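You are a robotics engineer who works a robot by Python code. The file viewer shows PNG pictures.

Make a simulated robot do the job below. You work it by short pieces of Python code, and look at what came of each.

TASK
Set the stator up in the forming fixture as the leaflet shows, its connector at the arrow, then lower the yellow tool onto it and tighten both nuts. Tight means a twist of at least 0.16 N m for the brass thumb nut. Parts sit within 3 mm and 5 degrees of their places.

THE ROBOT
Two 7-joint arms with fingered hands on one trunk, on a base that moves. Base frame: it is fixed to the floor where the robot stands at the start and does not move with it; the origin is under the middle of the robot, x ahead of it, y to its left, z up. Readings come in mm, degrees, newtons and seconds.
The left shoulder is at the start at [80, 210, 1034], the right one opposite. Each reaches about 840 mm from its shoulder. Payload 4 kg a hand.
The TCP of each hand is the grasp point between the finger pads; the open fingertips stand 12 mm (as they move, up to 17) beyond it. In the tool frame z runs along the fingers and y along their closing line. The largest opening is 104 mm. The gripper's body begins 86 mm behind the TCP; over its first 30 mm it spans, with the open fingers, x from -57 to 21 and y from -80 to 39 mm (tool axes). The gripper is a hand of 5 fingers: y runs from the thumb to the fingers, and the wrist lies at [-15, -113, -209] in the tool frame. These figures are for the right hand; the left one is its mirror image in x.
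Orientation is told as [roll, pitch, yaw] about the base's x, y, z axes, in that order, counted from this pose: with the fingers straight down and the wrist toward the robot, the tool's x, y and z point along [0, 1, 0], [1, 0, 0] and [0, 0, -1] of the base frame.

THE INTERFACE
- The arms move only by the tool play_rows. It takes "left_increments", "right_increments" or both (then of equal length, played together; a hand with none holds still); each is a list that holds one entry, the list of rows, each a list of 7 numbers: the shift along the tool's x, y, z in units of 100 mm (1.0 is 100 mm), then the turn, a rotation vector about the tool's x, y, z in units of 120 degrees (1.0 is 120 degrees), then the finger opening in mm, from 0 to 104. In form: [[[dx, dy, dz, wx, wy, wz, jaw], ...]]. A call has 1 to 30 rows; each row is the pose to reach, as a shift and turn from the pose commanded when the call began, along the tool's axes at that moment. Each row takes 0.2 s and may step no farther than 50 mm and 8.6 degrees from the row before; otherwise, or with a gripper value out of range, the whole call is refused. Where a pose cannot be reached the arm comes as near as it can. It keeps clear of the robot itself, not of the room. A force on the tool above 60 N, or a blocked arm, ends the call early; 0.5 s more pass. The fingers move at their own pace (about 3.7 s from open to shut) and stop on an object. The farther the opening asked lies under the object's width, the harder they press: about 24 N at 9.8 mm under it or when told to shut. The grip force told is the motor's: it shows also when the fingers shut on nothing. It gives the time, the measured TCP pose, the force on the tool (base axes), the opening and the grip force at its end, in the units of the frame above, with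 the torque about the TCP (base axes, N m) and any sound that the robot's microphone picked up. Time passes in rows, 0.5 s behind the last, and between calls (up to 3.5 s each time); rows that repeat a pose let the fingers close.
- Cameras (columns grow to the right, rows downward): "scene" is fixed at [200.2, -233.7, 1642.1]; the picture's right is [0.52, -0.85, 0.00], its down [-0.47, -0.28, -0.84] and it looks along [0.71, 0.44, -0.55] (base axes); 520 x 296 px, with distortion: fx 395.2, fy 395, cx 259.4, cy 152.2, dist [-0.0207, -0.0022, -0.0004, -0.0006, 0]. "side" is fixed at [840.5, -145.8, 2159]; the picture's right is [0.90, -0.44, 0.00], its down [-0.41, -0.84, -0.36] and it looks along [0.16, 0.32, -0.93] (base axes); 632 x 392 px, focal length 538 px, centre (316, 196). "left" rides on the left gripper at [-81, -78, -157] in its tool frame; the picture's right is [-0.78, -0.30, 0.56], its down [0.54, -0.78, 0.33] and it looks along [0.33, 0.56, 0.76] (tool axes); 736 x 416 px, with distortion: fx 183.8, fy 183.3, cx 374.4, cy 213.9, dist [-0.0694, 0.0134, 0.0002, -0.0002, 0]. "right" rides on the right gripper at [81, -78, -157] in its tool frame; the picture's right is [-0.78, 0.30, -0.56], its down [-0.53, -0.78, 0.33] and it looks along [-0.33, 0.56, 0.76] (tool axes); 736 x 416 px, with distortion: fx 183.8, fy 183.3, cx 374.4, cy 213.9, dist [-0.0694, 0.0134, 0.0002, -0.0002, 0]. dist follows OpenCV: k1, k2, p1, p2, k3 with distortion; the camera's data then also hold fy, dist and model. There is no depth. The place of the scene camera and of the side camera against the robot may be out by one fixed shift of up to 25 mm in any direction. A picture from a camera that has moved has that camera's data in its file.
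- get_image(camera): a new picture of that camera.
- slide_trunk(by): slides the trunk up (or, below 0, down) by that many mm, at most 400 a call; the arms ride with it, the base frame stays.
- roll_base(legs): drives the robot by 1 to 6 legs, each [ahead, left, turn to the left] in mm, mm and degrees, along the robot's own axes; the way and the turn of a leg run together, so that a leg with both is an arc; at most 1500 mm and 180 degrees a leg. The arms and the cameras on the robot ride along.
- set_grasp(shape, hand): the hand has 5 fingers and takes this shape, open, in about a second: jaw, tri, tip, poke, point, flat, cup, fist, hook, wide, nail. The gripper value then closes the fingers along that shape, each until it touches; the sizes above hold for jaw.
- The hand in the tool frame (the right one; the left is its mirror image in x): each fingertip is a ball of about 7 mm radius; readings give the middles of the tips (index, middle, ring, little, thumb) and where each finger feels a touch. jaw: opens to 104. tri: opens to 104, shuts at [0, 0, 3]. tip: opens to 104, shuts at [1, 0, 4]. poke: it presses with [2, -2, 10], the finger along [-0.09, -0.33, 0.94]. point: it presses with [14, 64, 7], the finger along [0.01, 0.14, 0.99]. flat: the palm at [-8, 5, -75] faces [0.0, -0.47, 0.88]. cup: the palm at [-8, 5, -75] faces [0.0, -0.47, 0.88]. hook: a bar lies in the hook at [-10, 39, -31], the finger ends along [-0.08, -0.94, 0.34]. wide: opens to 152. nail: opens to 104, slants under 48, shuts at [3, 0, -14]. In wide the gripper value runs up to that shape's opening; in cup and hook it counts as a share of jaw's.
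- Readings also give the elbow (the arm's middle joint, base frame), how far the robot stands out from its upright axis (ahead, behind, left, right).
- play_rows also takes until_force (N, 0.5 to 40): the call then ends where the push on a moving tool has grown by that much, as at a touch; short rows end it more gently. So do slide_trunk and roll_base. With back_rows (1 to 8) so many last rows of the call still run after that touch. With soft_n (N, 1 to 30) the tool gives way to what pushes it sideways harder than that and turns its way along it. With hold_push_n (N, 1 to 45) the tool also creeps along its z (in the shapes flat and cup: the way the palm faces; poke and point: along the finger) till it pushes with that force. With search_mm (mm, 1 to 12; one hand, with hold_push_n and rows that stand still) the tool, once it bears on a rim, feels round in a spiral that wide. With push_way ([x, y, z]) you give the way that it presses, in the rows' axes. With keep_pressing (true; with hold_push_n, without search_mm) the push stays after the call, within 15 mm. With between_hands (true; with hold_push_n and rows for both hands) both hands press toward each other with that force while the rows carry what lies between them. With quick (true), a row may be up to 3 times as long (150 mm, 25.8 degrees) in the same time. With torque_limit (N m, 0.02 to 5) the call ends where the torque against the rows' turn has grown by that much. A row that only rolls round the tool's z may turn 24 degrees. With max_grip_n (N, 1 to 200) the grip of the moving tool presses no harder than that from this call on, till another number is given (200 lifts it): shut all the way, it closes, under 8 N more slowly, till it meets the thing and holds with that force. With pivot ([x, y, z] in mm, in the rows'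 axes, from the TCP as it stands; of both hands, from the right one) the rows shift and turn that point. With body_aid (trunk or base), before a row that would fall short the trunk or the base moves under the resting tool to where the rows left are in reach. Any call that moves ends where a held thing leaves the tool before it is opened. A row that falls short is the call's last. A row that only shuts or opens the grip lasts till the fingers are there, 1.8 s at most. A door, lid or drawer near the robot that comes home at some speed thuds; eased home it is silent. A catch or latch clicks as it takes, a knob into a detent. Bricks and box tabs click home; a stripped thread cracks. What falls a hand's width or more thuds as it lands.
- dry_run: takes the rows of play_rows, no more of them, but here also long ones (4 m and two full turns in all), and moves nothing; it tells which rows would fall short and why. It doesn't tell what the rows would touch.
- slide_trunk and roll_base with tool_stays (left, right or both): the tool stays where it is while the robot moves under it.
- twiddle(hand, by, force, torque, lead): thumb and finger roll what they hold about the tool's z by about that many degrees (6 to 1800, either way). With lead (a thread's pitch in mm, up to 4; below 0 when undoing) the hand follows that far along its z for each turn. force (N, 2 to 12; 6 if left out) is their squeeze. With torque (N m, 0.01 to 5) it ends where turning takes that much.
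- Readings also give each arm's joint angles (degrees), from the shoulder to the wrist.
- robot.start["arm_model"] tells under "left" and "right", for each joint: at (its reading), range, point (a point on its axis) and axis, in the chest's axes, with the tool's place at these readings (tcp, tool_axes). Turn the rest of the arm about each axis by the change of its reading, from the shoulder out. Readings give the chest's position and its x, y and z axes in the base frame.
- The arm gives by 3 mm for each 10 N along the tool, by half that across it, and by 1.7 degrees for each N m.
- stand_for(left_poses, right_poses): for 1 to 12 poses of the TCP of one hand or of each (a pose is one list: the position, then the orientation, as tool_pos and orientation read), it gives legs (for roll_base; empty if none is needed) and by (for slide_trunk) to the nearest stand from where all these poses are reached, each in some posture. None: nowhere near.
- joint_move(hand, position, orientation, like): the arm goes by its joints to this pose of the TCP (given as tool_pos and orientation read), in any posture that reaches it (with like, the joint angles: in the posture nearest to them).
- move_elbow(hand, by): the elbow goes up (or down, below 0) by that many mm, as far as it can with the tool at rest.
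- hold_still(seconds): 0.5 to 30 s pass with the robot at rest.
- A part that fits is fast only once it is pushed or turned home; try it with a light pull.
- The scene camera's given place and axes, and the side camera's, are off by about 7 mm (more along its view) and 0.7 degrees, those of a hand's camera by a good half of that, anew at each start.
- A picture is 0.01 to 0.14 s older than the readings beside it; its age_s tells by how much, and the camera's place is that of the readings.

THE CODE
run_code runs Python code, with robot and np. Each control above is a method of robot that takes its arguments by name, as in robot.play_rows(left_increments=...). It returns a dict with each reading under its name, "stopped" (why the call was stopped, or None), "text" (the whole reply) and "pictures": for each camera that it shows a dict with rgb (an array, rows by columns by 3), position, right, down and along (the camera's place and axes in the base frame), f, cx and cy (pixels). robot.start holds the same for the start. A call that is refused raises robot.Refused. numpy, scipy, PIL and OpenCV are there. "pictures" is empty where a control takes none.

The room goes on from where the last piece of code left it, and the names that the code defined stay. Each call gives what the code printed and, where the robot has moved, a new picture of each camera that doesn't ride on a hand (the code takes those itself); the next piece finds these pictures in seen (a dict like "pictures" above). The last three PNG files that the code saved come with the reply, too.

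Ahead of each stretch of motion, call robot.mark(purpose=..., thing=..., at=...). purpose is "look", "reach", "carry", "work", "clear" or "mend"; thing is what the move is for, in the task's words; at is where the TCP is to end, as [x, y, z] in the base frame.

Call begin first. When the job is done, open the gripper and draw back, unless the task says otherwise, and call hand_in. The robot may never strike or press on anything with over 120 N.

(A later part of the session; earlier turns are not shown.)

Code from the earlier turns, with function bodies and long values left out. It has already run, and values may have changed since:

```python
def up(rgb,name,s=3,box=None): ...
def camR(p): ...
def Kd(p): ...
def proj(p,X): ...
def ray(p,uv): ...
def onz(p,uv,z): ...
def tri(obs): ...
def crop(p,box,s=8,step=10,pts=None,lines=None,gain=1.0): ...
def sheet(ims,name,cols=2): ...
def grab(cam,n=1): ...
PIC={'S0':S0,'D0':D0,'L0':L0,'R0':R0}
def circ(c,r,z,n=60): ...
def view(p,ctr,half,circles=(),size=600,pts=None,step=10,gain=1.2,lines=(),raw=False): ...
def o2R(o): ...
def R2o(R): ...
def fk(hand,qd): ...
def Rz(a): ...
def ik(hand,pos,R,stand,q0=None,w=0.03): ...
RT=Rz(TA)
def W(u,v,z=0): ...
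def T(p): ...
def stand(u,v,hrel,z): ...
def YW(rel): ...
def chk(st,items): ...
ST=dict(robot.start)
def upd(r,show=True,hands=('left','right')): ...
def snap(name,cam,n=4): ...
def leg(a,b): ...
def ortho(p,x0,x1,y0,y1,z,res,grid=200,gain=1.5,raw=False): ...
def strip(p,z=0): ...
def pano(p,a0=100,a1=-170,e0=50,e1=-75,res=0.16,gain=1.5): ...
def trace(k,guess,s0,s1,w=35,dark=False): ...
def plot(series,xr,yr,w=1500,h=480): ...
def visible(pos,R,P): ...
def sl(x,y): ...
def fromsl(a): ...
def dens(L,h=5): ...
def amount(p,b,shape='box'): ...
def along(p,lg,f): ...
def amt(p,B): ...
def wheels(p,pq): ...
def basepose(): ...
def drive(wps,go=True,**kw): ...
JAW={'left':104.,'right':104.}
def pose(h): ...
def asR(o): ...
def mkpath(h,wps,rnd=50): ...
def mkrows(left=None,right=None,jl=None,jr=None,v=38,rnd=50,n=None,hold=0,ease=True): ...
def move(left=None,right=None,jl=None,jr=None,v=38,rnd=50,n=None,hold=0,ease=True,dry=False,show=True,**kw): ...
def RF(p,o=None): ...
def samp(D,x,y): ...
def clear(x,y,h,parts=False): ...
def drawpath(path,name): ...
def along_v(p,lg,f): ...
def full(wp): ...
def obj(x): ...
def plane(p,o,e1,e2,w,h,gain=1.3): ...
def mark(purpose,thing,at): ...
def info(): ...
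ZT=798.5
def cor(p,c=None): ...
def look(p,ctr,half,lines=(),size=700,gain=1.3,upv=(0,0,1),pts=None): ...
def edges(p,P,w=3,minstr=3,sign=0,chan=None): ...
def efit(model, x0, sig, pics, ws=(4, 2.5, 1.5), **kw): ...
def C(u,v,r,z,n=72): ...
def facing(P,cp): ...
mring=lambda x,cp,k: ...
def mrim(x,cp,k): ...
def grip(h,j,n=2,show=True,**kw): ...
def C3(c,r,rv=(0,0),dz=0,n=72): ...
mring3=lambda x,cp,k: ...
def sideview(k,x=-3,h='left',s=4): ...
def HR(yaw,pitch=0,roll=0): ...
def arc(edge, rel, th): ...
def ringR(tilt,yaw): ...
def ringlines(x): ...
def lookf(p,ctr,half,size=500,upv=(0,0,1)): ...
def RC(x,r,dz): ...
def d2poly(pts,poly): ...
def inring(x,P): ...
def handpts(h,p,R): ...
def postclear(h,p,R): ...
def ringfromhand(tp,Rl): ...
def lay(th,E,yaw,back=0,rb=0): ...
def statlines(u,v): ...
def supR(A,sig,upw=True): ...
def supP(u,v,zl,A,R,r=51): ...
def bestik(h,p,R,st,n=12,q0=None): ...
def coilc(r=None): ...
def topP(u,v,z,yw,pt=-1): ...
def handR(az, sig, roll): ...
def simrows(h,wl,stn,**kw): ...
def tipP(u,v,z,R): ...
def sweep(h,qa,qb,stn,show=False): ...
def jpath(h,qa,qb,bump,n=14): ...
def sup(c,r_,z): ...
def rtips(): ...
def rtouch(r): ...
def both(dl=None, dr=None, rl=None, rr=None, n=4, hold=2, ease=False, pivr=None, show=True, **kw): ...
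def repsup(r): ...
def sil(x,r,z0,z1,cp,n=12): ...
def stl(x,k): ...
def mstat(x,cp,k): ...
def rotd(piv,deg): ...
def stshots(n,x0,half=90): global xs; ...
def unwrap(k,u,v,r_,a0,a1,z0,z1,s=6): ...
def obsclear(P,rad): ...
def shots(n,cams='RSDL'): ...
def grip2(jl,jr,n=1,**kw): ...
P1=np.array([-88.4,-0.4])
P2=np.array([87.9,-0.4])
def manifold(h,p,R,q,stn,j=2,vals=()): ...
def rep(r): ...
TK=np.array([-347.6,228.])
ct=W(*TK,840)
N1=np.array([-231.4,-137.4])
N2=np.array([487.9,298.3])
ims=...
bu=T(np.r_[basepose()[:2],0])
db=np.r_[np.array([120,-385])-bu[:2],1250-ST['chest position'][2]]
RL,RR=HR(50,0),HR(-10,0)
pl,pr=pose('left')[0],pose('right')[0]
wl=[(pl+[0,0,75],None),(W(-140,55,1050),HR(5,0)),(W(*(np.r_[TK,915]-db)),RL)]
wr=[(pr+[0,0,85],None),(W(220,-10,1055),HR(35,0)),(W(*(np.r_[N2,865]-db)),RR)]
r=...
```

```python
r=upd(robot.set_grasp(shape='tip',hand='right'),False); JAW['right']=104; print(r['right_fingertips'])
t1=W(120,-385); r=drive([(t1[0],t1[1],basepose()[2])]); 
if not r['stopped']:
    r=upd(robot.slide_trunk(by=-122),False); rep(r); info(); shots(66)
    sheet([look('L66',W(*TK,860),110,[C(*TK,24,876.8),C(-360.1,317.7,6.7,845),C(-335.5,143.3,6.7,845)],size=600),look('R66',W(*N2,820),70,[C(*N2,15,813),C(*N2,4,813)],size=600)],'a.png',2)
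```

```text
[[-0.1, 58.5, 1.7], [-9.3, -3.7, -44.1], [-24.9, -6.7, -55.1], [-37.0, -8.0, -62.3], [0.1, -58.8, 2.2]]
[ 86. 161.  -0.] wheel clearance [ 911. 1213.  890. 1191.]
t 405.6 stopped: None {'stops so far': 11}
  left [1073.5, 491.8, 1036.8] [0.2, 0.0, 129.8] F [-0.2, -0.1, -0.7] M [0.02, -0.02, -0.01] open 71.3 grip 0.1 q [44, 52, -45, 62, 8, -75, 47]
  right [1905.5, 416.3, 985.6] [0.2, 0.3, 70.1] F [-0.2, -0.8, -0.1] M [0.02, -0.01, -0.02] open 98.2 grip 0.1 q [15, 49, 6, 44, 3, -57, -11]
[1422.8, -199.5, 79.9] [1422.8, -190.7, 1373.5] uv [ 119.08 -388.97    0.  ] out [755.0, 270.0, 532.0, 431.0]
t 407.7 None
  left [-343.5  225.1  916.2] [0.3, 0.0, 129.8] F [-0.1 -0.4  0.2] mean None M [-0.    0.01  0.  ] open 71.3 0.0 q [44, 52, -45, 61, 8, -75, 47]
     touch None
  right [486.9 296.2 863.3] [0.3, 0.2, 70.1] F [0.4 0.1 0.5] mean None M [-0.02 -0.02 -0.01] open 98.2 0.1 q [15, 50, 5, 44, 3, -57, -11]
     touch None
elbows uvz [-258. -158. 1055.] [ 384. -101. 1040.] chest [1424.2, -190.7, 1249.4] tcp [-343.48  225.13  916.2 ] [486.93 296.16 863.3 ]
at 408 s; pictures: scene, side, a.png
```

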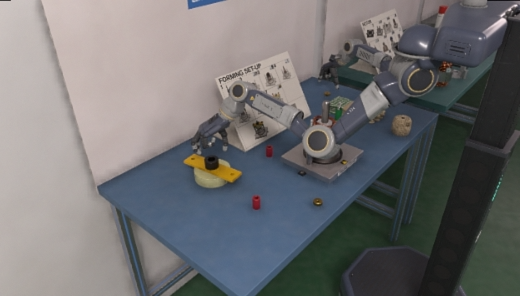

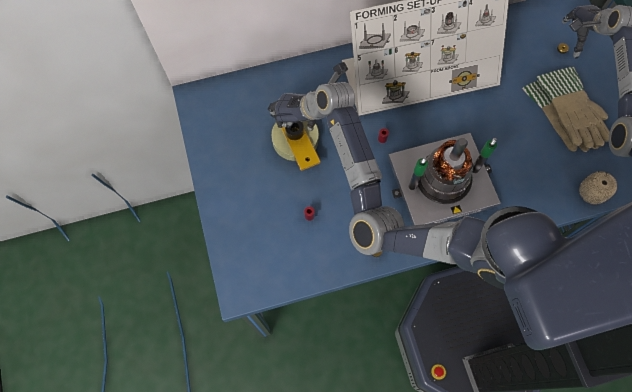

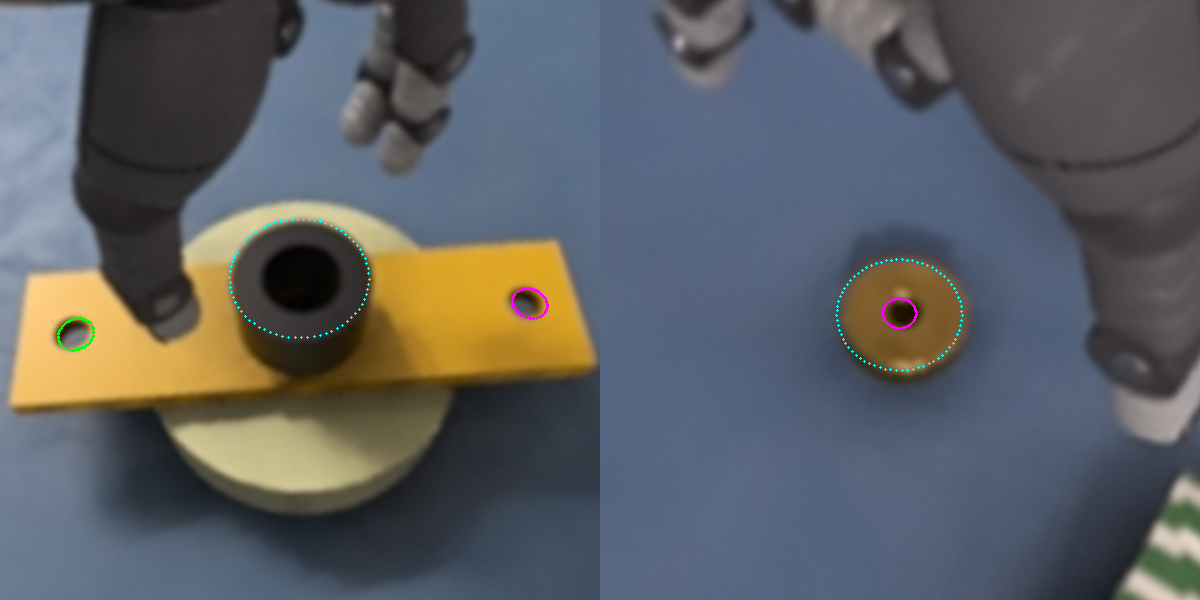

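```python
pk=W(*TK,859.5)+RL@[0,1,0]; pn=W(N2[0]+0.3,N2[1]-0.3,812.8)
r=move(left=[(pk+[0,0,32],RL),(pk,RL)],right=[(pn+[0,0,28],RR),(pn,RR)],jr=48,v=11,rnd=8,show=False); rep(r); print(r['right_fingertips'])
if 'left_touch' not in r:
    r=grip('left',0,n=3,show=False); rep(r)
    mark('carry','yellow tool',W(0,0,998))
    r=upd(robot.play_rows(left_increments=[[[0,0,-0.04*min(k,4),0,0,0,0] for k in range(1,8)]]),False); rep(r)
shots(67); dz=pose('left')[0][2]-859.5
sheet([look(k,W(*TK,860),115,[C(*TK,24,876.8+dz),C(-360.1,317.7,6.7,845+dz),C(-335.5,143.3,6.7,845+dz)],size=560) for k in('L67','S67')]+[look('R67',W(*N2,820),70,[C(*N2,15,813),C(*N2,4,813)],size=560)],'a.png',3)
```

```text
t 409.7 None
  left [-349.   228.3  859.3] [0.2, 0.0, 129.8] F [-0.6  0.7  0.6] mean None M [-0.04  0.03  0.01] open 71.3 0.1 q [42, 49, -45, 53, 6, -66, 48]
     touch None
  right [489.3 298.7 813.5] [-0.1, 0.1, 70.0] F [-0.5 -0.4 -0.2] mean None M [-0.01 -0.01 -0.02] open 46.8 0.1 q [16, 50, 5, 34, 3, -47, -12]
     touch None
[[0.7, 31.1, 4.0], [-8.4, -3.9, -47.5], [-24.9, -6.7, -55.1], [-36.3, -7.4, -62.1], [0.6, -32.4, 3.0]]
t 412.8 None
  left [-349.4  228.3  858.8] [-0.2, 0.2, 129.8] F [1.9 0.  0.3] mean [ 0.3 -0.1 -0.1] M [-0.06 -0.05  0.04] open 37.9 24.6 q [42, 49, -45, 53, 6, -65, 48]
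     touch [[-7.7, 23.5, 3.9], [7.5, 20.7, 1.9], None, None, [0.0, -26.2, 2.9]]
  right [489.4 298.6 813.3] [-0.1, 0.1, 70.0] F [0.2 1.1 0.6] mean [-0.1  0.1  0.1] M [ 0.    0.04 -0.01] open 46.8 0.0 q [16, 50, 5, 34, 3, -47, -12]
     touch None
t 414.3 None
  left [-349.8  229.9  874.9] [-0.2, 0.1, 129.7] F [ 0.  -0.2 -5.8] mean [-0.3 -0.1 -6. ] M [-0.06 -0.02  0.02] open 36.1 23.8 q [43, 50, -44, 56, 6, -68, 47]
     touch [[-9.1, 22.9, 3.4], [6.1, 21.1, 3.9], None, None, [1.1, -25.6, 2.8]]
  right [488.8 299.  813.3] [-0.1, 0.2, 70.0] F [-1.  -0.5 -0.5] mean [ 0.  -0.2  0.4] M [0.   0.   0.01] open 46.8 0.1 q [16, 49, 5, 34, 3, -47, -12]
     touch None
at 414 s; pictures: scene, side, a.png
```

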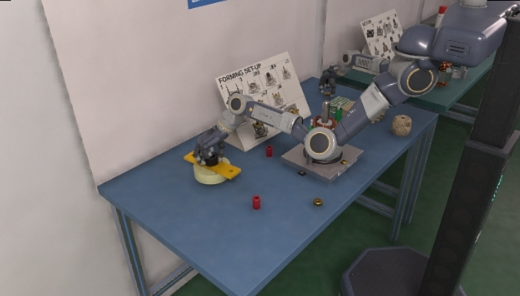

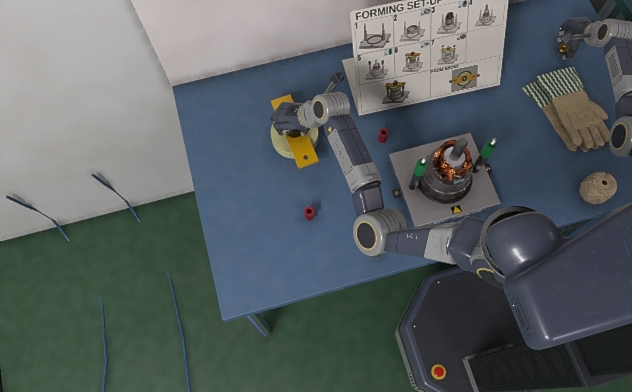

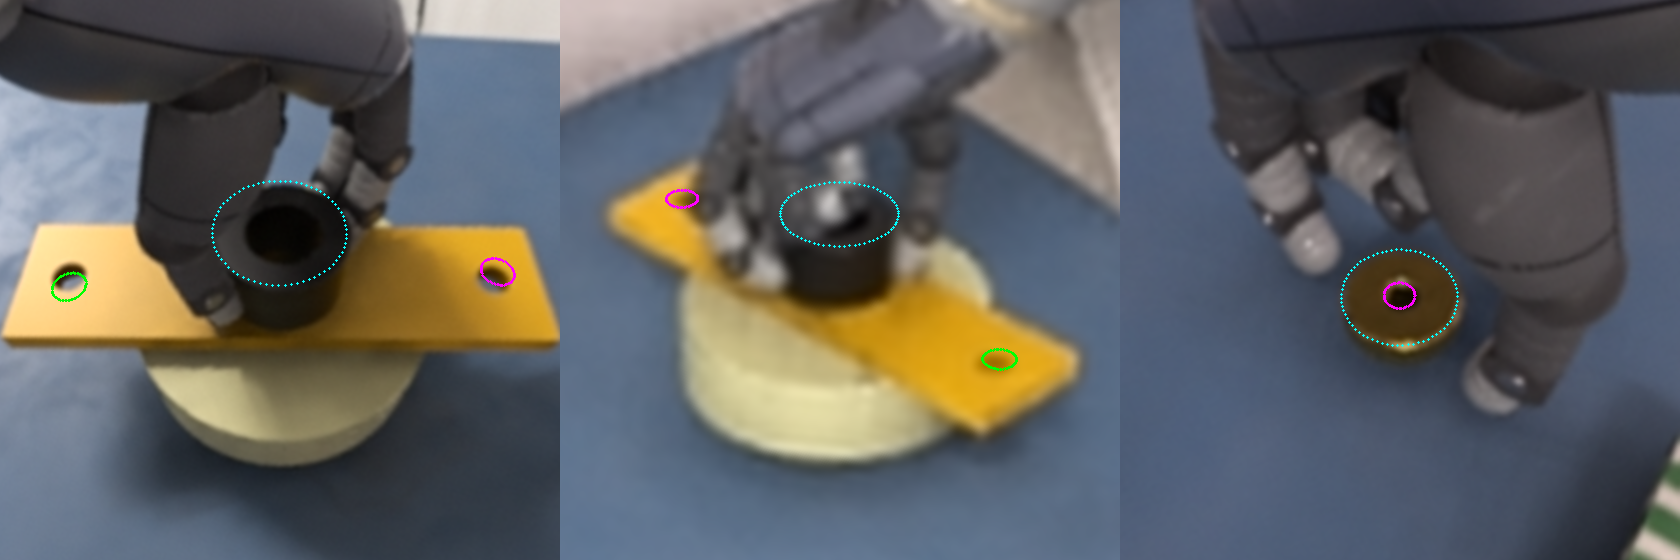

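```python
r=grip('right',0,n=2,show=False,max_grip_n=12); rep(r); print(r['right_fingertips'])
if r['right_opening']>20:
    r=upd(robot.slide_trunk(by=160),False); rep(r); info(); shots(68)
    pr=T(pose('right')[0]); dz=pose('left')[0][2]-859.5
    sheet([look(k,W(*TK,860+dz),115,[C(*TK,24,876.8+dz),C(-360.1,317.7,6.7,845+dz),C(-335.5,143.3,6.7,845+dz)],size=560) for k in('L68','S68')]+[look('R68',W(*N2,pr[2]),45,[C(*N2,15,pr[2]-0.3),C(*N2,4,pr[2]-0.3)],size=560)],'a.png',3)
```

```text
t 416.2 None
  left [-349.7  229.8  874.7] [-0.1, 0.1, 129.7] F [-0.5  0.7 -6.3] mean [ 0.1  0.2 -6.1] M [0.02 0.02 0.  ] open 36.4 23.9 q [43, 50, -44, 56, 6, -68, 47]
     touch [[-8.6, 22.7, 4.0], [6.0, 21.2, 4.1], None, None, [-1.2, -25.6, 3.3]]
  right [488.8 299.  813.2] [-0.1, 0.2, 70.0] F [ 0.8 -1.  -0.8] mean [ 0.1 -0.1  0. ] M [ 0.    0.   -0.02] open 22.1 12.2 q [16, 49, 5, 34, 3, -47, -12]
     touch [[0.2, 14.5, 4.4], None, None, None, [0.4, -13.8, 3.1]]
[[0.2, 19.7, 4.0], [-8.5, -2.8, -53.4], [-24.7, -6.2, -60.9], [-36.0, -8.1, -67.1], [-0.1, -18.9, 3.5]]
t 418.7 None
  left [-350.7  229.4 1032.4] [-0.1, 0.1, 129.7] F [ 0.2 -0.1 -6.4] mean None M [0.02 0.   0.03] open 35.9 24.0 q [43, 50, -46, 56, 7, -68, 48]
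     touch [[-8.1, 22.9, 4.2], [6.1, 20.6, 3.8], None, None, [0.3, -25.8, 2.7]]
  right [487.7 300.7 971.9] [-0.1, 0.2, 70.0] F [ 0.1  0.8 -0.2] mean None M [0.01 0.   0.02] open 21.6 12.4 q [16, 49, 6, 34, 3, -46, -12]
     touch [[-0.1, 15.2, 4.0], None, None, None, [-0.2, -14.0, 2.1]]
elbows uvz [-249. -160. 1205.] [ 385. -103. 1201.] chest [1424.0, -190.2, 1409.7] tcp [-350.74  229.43 1032.4 ] [487.66 300.66 971.9 ]
at 419 s; pictures: scene, side, a.png
```

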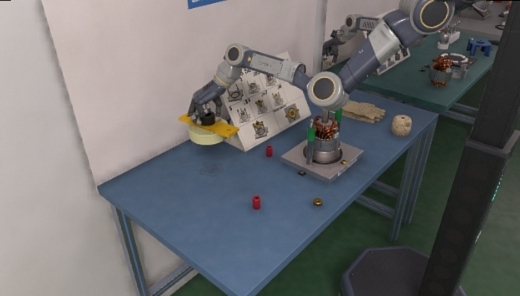

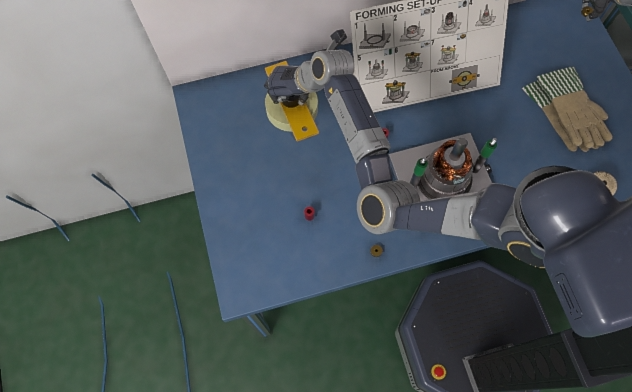

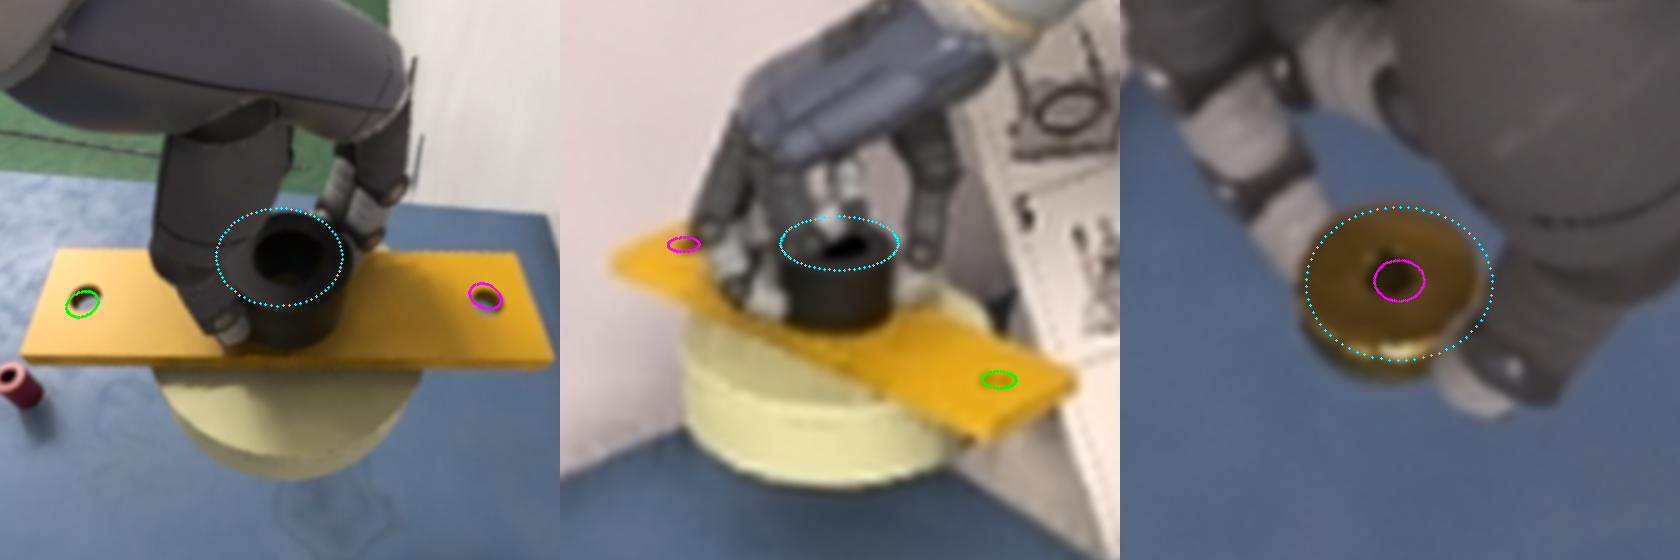

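```python
RL=HR(-46.5,0); RR=HR(55,0); pt=W(0,0,1105)+RL@[0,1.8,0]
wl=[(W(-285,135,1112),HR(25,0)),(W(-100,30,1120),HR(-25,0)),(pt+[0,0,10],RL),(pt,RL)]; wr=[(W(295,40,985),RR)]
r=move(left=wl+[(pt-[0,0,108],RL)],right=wr,v=30,rnd=30,dry=True)
if 'every row is in reach' in r['text']:
    r=move(left=wl,right=wr,v=28,rnd=30,show=False); rep(r); info(); shots(69)
    dz=pose('left')[0][2]-858.8
    sheet([look(k,W(0,0,1050),135,[C(0,0,24,876.8+dz),C(*P1,6.7,845+dz),C(*P2,6.7,845+dz),C(0,0,64,ZT+dz),C(*P1,4,1002),C(*P2,4,1002)],size=700) for k in('L69','R69','S69','D69')],'a.png',2)
```

```text
25 rows; every row is in reach
left fingertips at the last pose, as now bent (base frame): [[1404.0, 218.0, 994.0], [1393.0, 231.0, 994.0], [1360.0, 228.0, 1064.0], [1352.0, 237.0, 1068.0], [1352.0, 193.0, 995.0]]
right fingertips at the last pose, as now bent (base frame): [[1657.0, 209.0, 981.0], [1679.0, 200.0, 1043.0], [1692.0, 209.0, 1050.0], [1701.0, 217.0, 1056.0], [1684.0, 182.0, 982.0]]
t 424.5 None
  left [   5.     2.1 1104.5] [0.2, 0.2, 33.3] F [-0.1 -1.1 -5.2] mean None M [0.02 0.03 0.02] open 35.8 23.6 q [63, 21, -72, 122, 38, -91, -18]
     touch [[-7.9, 23.2, 4.6], [5.7, 20.8, 5.1], None, None, [0.3, -26.5, 3.9]]
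  right [294.8  39.  984.2] [0.1, 0.1, 134.7] F [-0.3  0.5 -0.5] mean None M [ 0.05 -0.   -0.02] open 22.2 12.4 q [14, 6, -2, 96, 34, -87, -64]
     touch [[-0.1, 14.6, 3.4], None, None, None, [-0.8, -14.1, 2.7]]
elbows uvz [-188. -277. 1129.] [ 335. -295. 1109.] chest [1423.5, -192.5, 1410.0] tcp [   5.04    2.09 1104.5 ] [294.76  38.97 984.2 ]
at 424 s; pictures: scene, side, a.png
```

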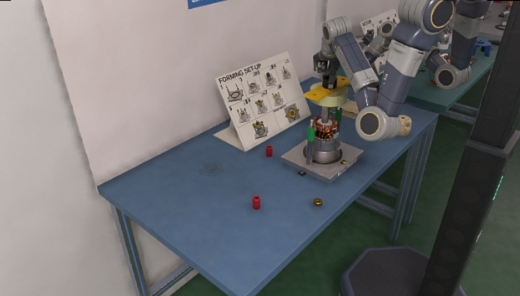

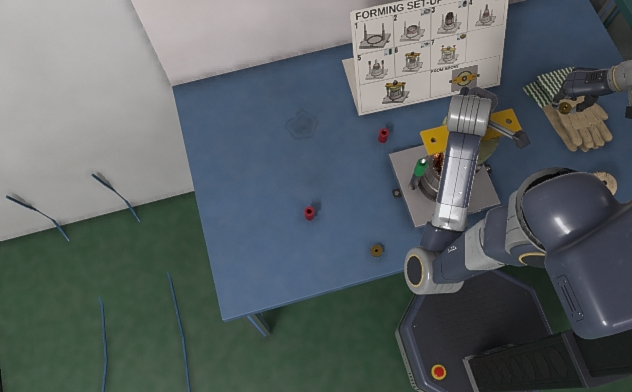

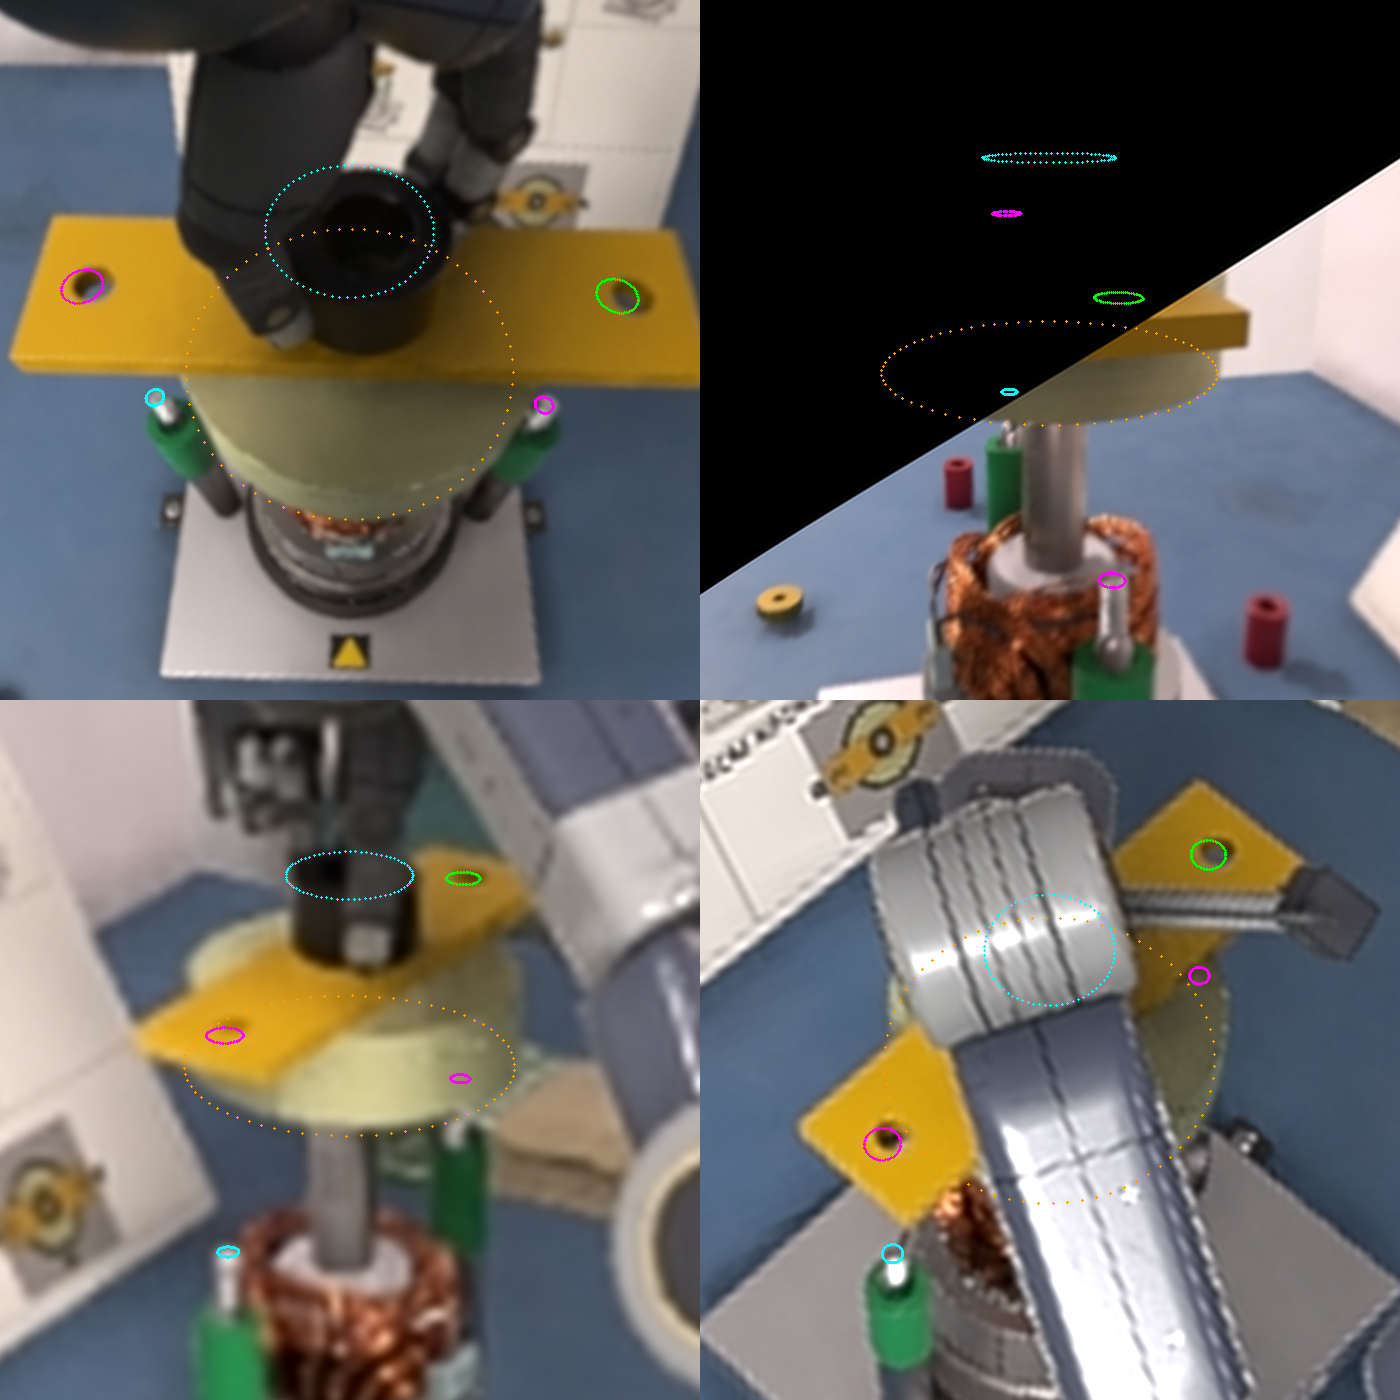

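```python
pl=pose('left')[0]
r=move([(pl+RT@[-4.2,0.6,-7],None),(pl+RT@[-3.8,0.2,-74],None)],n=15,rnd=1,ease=False,until_force=4,show=False); rep(r); shots(70)
dz=pose('left')[0][2]-858.8
sheet([look(k,W(*P,1010),45,[C(*P,6.7,845+dz),C(*P,4,1002)],size=420) for P in(P1,P2) for k in('L70','R70','S70','D70')],'a.png',4)
```

```text
t 428.0 None
  left [  -0.5    1.8 1032. ] [0.1, 0.1, 33.5] F [ 0.2  0.4 -5.5] mean None M [ 0.03 -0.    0.02] open 35.8 24.7 q [82, -10, -74, 114, 20, -89, -52]
     touch [[-7.4, 23.1, 3.4], [6.1, 20.3, 3.9], None, None, [-0.9, -26.5, 3.7]]
  right [294.6  38.9 983.9] [0.1, 0.1, 134.7] F [0.3 0.2 0.1] mean None M [ 0.    0.   -0.01] open 22.4 11.8 q [14, 6, -2, 97, 34, -87, -64]
     touch [[0.1, 14.2, 3.6], None, None, None, [0.9, -14.7, 2.8]]
at 428 s; pictures: scene, side, a.png
```

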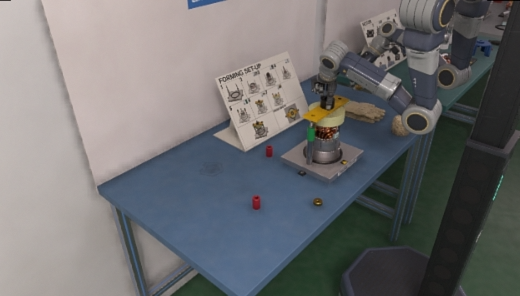

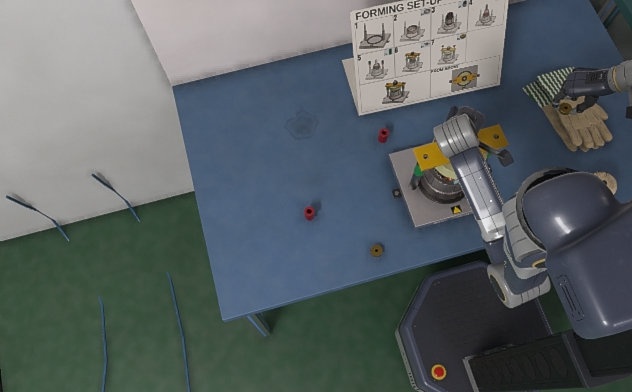

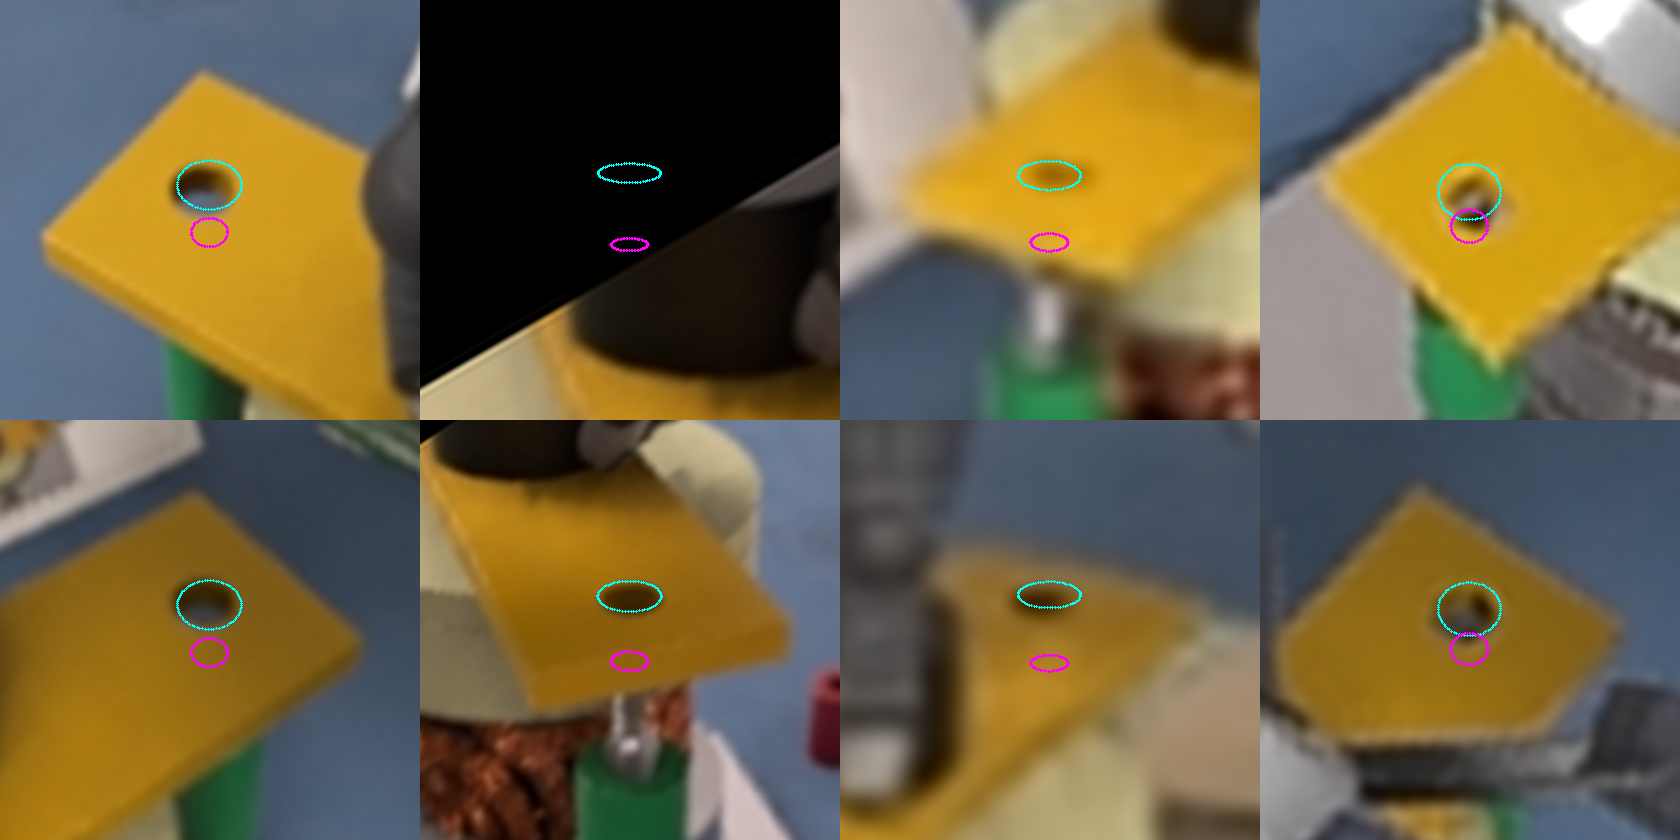

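```python
pl=pose('left')[0]
r=move([(pl+RT@[0.5,0.4,-4],None),(pl+RT@[0.7,0.4,-41],None)],n=11,rnd=1,ease=False,until_force=8,show=False); rep(r); shots(71)
dz=pose('left')[0][2]-858.8
sheet([look(k,W(*P,975),50,[C(*P,6.7,845+dz),C(*P,4,1002)],size=420) for P in(P1,P2) for k in('L71','R71','S71','D71')],'a.png',4)
sheet([look(k,W(0,0,950),135,[],size=700) for k in('L71','R71')],'b.png',2)
```

```text
t 430.9 stopped in row 11 (left hand): the force on the tool changed by as much as was asked; the commanded pose now lies on the row's line, as far along as the tool got
  left [  1.4   2.3 999.1] [0.1, 0.1, 33.5] F [-1.8  1.  -4.2] mean None M [ 0.    0.04 -0.01] open 35.8 23.6 q [77, -14, -66, 109, 18, -84, -59]
     touch [[-7.9, 22.9, 4.0], [6.0, 21.0, 4.7], None, None, [-0.4, -26.2, 2.7]]
  right [294.4  39.1 984. ] [0.1, 0.1, 134.7] F [ 0.   0.  -0.8] mean None M [ 0.02  0.   -0.01] open 22.4 12.3 q [14, 6, -2, 96, 34, -87, -64]
     touch [[0.2, 13.9, 3.9], None, None, None, [1.0, -14.7, 3.8]]
at 431 s; pictures: scene, side, a.png, b.png
```

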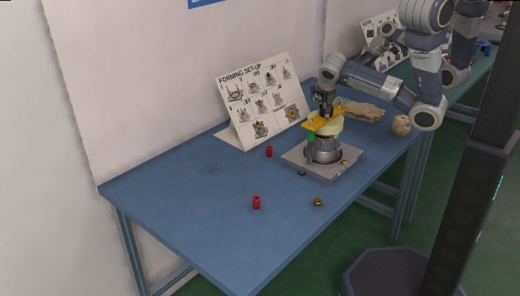

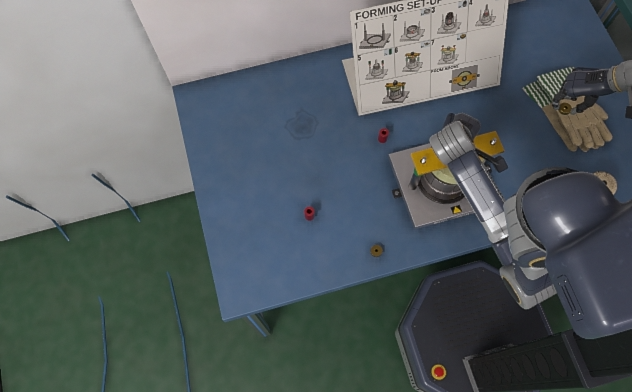

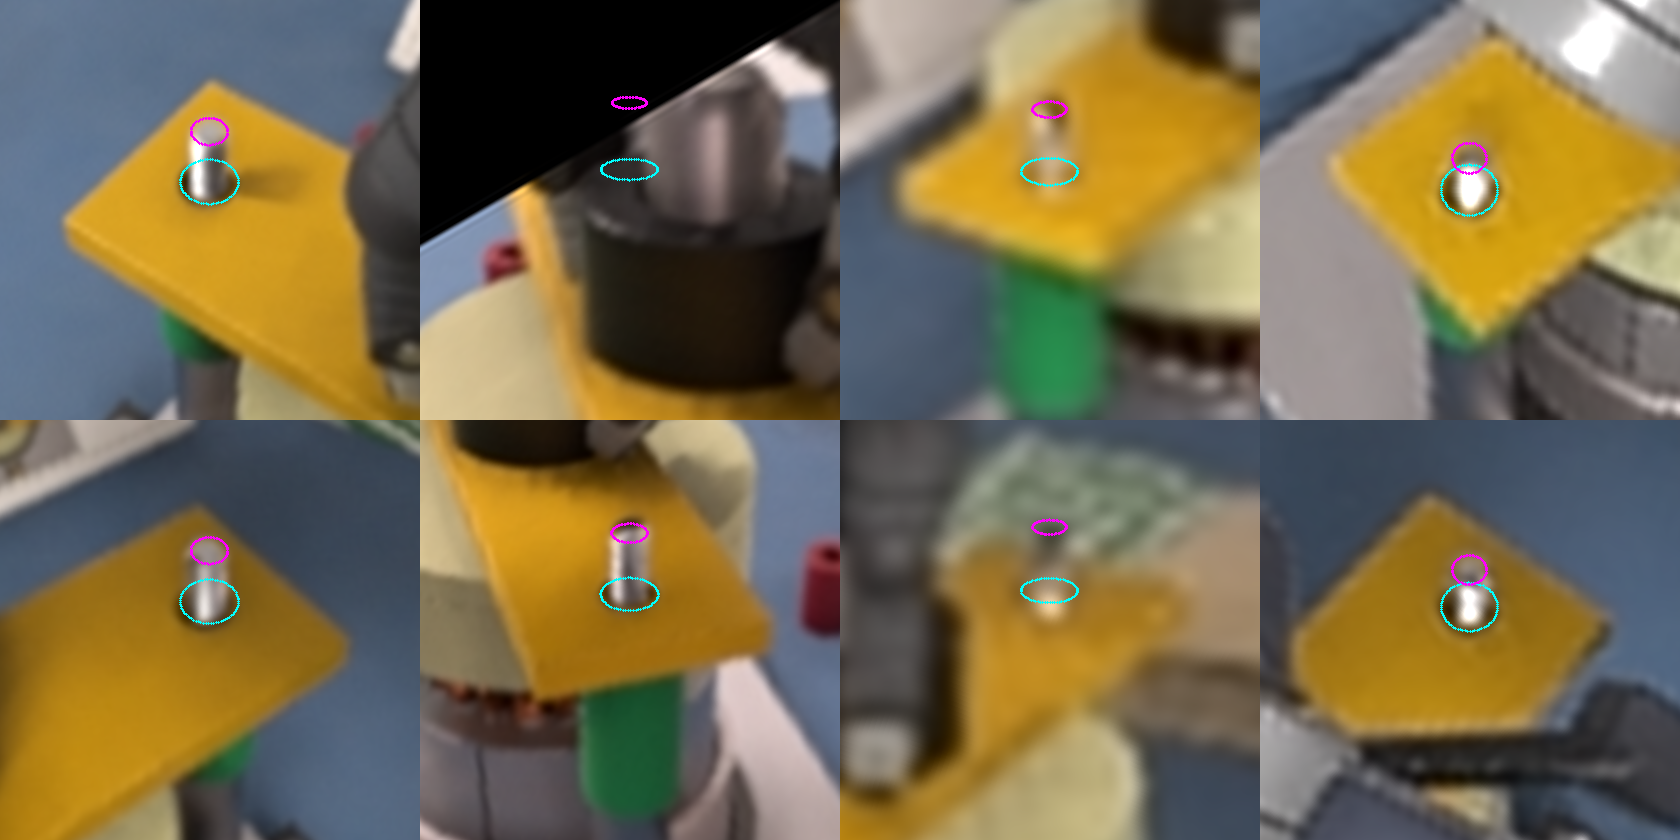

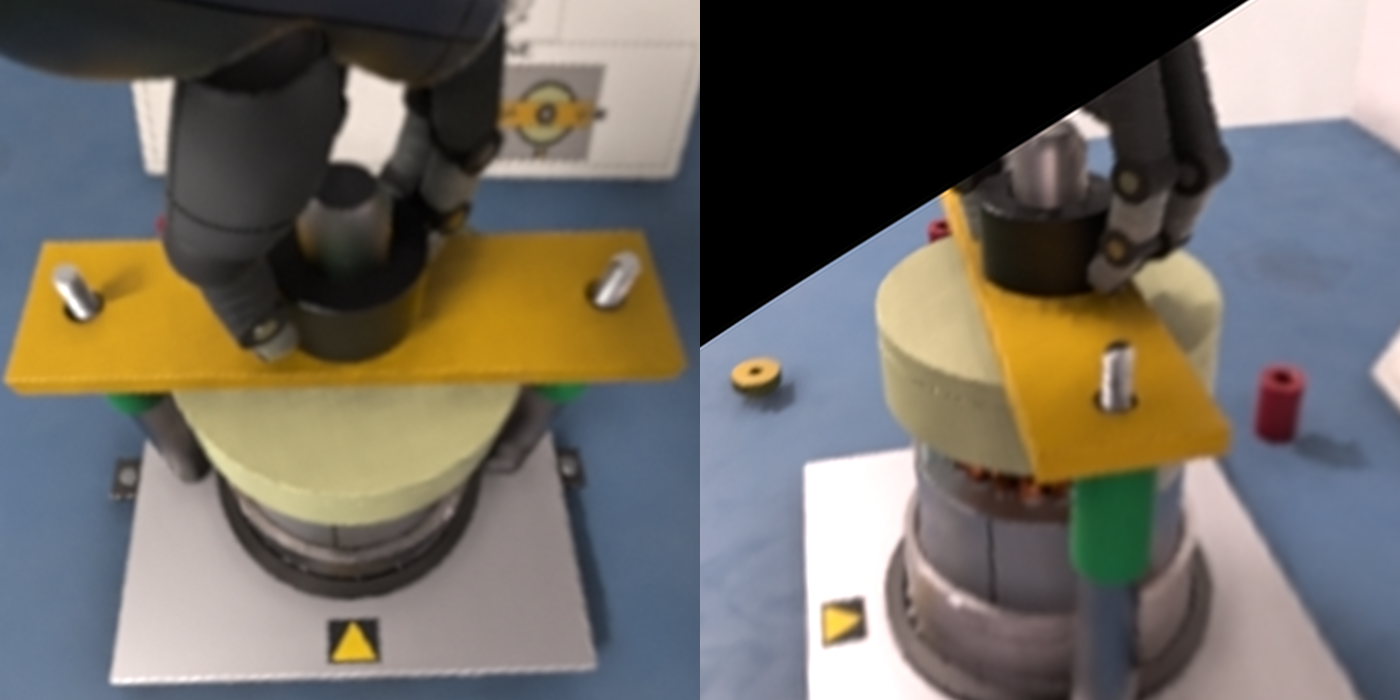

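```python
CMDR={h:pose(h)[1] for h in('left','right')}
r=both([-0.7,0.4,-6],None,n=3,hold=3); shots(72)
print(thick:=None)
dz=pose('left')[0][2]-858.8
def boxl(z): return np.array([W(u,v,z) for u,v in [(108,t) for t in np.linspace(-28.5,28.5,12)]+[(-108,t) for t in np.linspace(-28.5,28.5,12)]+[(t,-28.5) for t in np.linspace(-108,108,40)]])
sheet([look(k,W(*c_),h_,[boxl(973.4),boxl(983.4)],size=600) for k,c_,h_ in(('L72',(0,0,975),130),('R72',(95,0,970),45),('S72',(-95,0,970),55))],'a.png',3)
```

```text
t 432.1 None
  left [ -0.3   2.2 998. ] [0.2, -0.2, 33.6] F [-1.1  2.   7.5] mean [-1.   2.1  7.6] M [-0.01 -0.02  0.02] open 35.6 23.6 q [77, -14, -65, 109, 19, -84, -60]
     touch [[-8.8, 23.5, 4.6], [7.5, 20.8, 3.6], None, None, [-0.2, -26.1, 3.6]]
  right [294.7  38.6 983.9] [0.1, 0.1, 134.7] F [ 0.4 -0.2 -1.3] mean [-0.   0.  -0.3] M [-0.    0.01  0.01] open 22.4 12.3 q [14, 6, -2, 96, 34, -87, -64]
     touch [[-0.7, 14.7, 3.5], None, None, None, [0.3, -15.5, 2.4]]
None
at 432 s; pictures: scene, side, a.png
```

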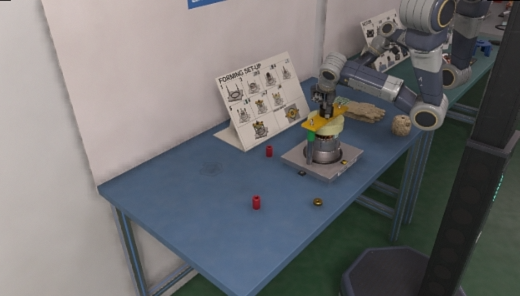

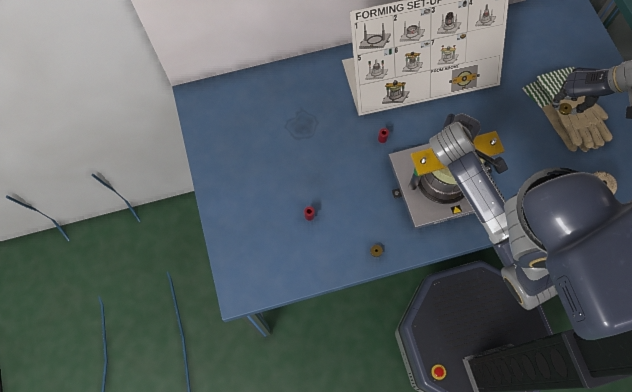

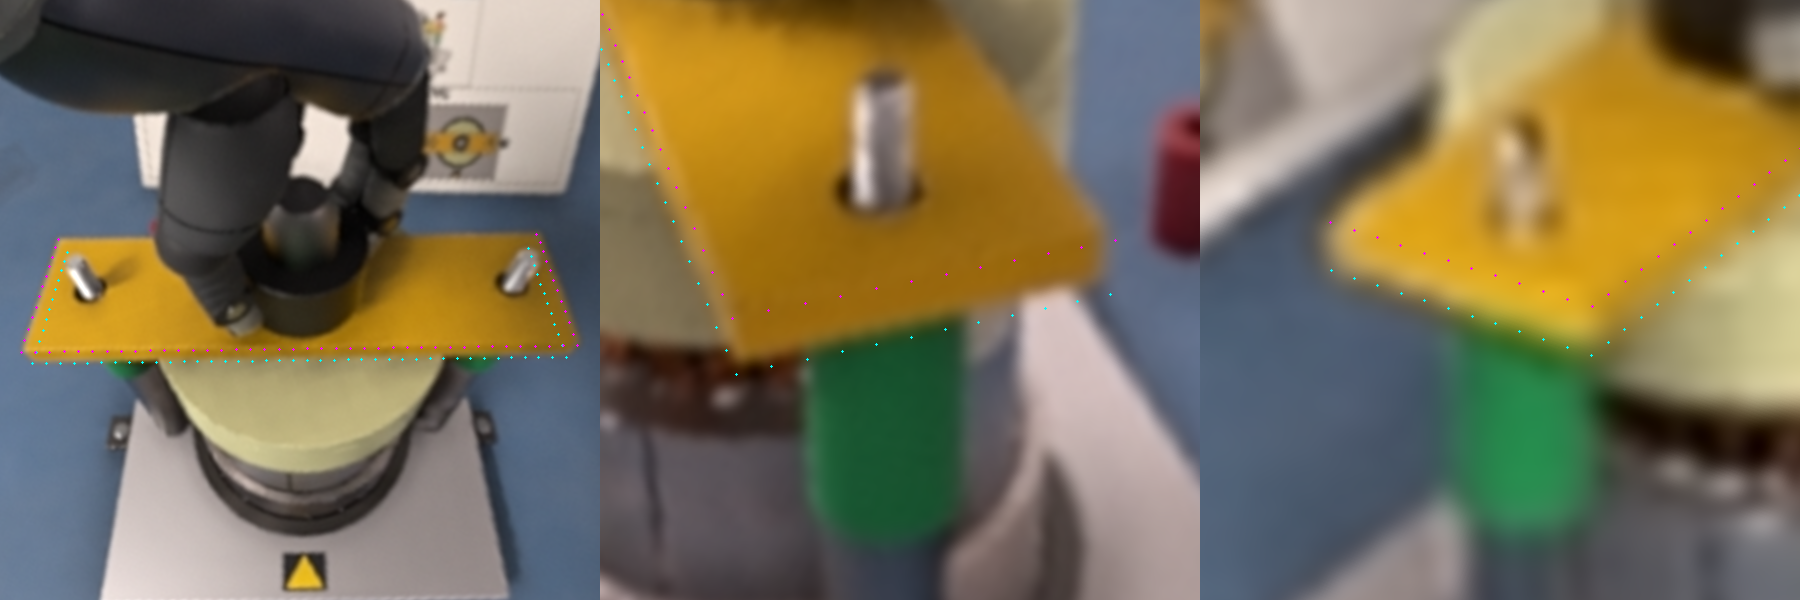

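```python
mark('clear','yellow tool',W(0,0,1065))
r=upd(robot.play_rows(left_increments=[[[0,0,-0.025,0,0,0,0],[0,0,-0.025,0,0,0,64]]]),False); JAW['left']=64; rep(r)
RL=HR(-15,0); pl=pose('left')[0]
wl=[(pl+[0,0,78],None),(W(-130,-90,1070),HR(-25,0)),(W(*N1,960),RL),(W(*N1,860),RL)]
r=move(wl+[(W(*N1,813),RL)],v=34,rnd=25,dry=True)
if 'every row is in reach' in r['text']:
    mark('reach','brass thumb nut',W(*N1,813))
    r=move(wl,v=34,rnd=25,show=False); rep(r)
    r=upd(robot.set_grasp(shape='tip',hand='left'),False); JAW['left']=104; info(); shots(73)
    pr=T(pose('right')[0])
    sheet([look('L73',W(*N1,820),60,[C(*N1,15,813),C(*N1,4,813)],size=560),look('R73',W(*pr),40,[C(*pr[:2],15,pr[2]-0.3),C(*pr[:2],4,pr[2]-0.3)],size=560),look('L73',W(-20,0,950),130,[boxl(973.4),boxl(983.4)],size=560)],'a.png',3)
```

```text
t 433.8 None
  left [ -0.4   1.7 997.7] [0.1, -0.1, 33.4] F [-1.6 -0.3  7.6] mean None M [-0.12  0.11  0.  ] open 61.0 13.0 q [77, -14, -66, 109, 19, -84, -60]
     touch [[-12.9, 43.3, 11.9], None, None, None, [-3.6, -39.4, 12.7]]
  right [294.9  38.5 984.3] [0.1, 0.1, 134.7] F [-0.3  0.1 -0.7] mean None M [-0.02 -0.03  0.  ] open 22.3 12.0 q [14, 6, -2, 96, 34, -87, -64]
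     touch [[0.2, 14.1, 4.1], None, None, None, [-0.5, -15.2, 3.1]]
18 rows; every row is in reach
left fingertips at the last pose, as now bent (base frame): [[1146.0, 147.0, 807.0], [1129.0, 151.0, 807.0], [1096.0, 118.0, 868.0], [1086.0, 122.0, 874.0], [1107.0, 82.0, 808.0]]
t 435.1 stopped in row 4 (left hand): the held thing left the tool; the commanded pose is now the measured one
  left [ -13.9   -9.4 1071.8] [-0.2, 0.2, 35.9] F [ 0.1  0.1 -0.6] mean None M [-0.02  0.02  0.  ] open 63.9 0.1 q [82, 0, -79, 121, 26, -93, -39]
     touch None
  right [296.2  37.6 985.1] [0.1, 0.1, 134.7] F [ 0.8  0.2 -0.7] mean None M [ 0.01  0.01 -0.02] open 22.3 11.8 q [14, 6, -2, 96, 34, -87, -64]
     touch [[-0.6, 14.0, 4.1], None, None, None, [-0.2, -14.4, 3.0]]
elbows uvz [ -90. -326. 1110.] [ 333. -296. 1109.] chest [1423.6, -193.9, 1411.1] tcp [ -15.26   -9.44 1070.2 ] [295.33  39.18 986.4 ]
at 436 s; pictures: scene, side, a.png
```

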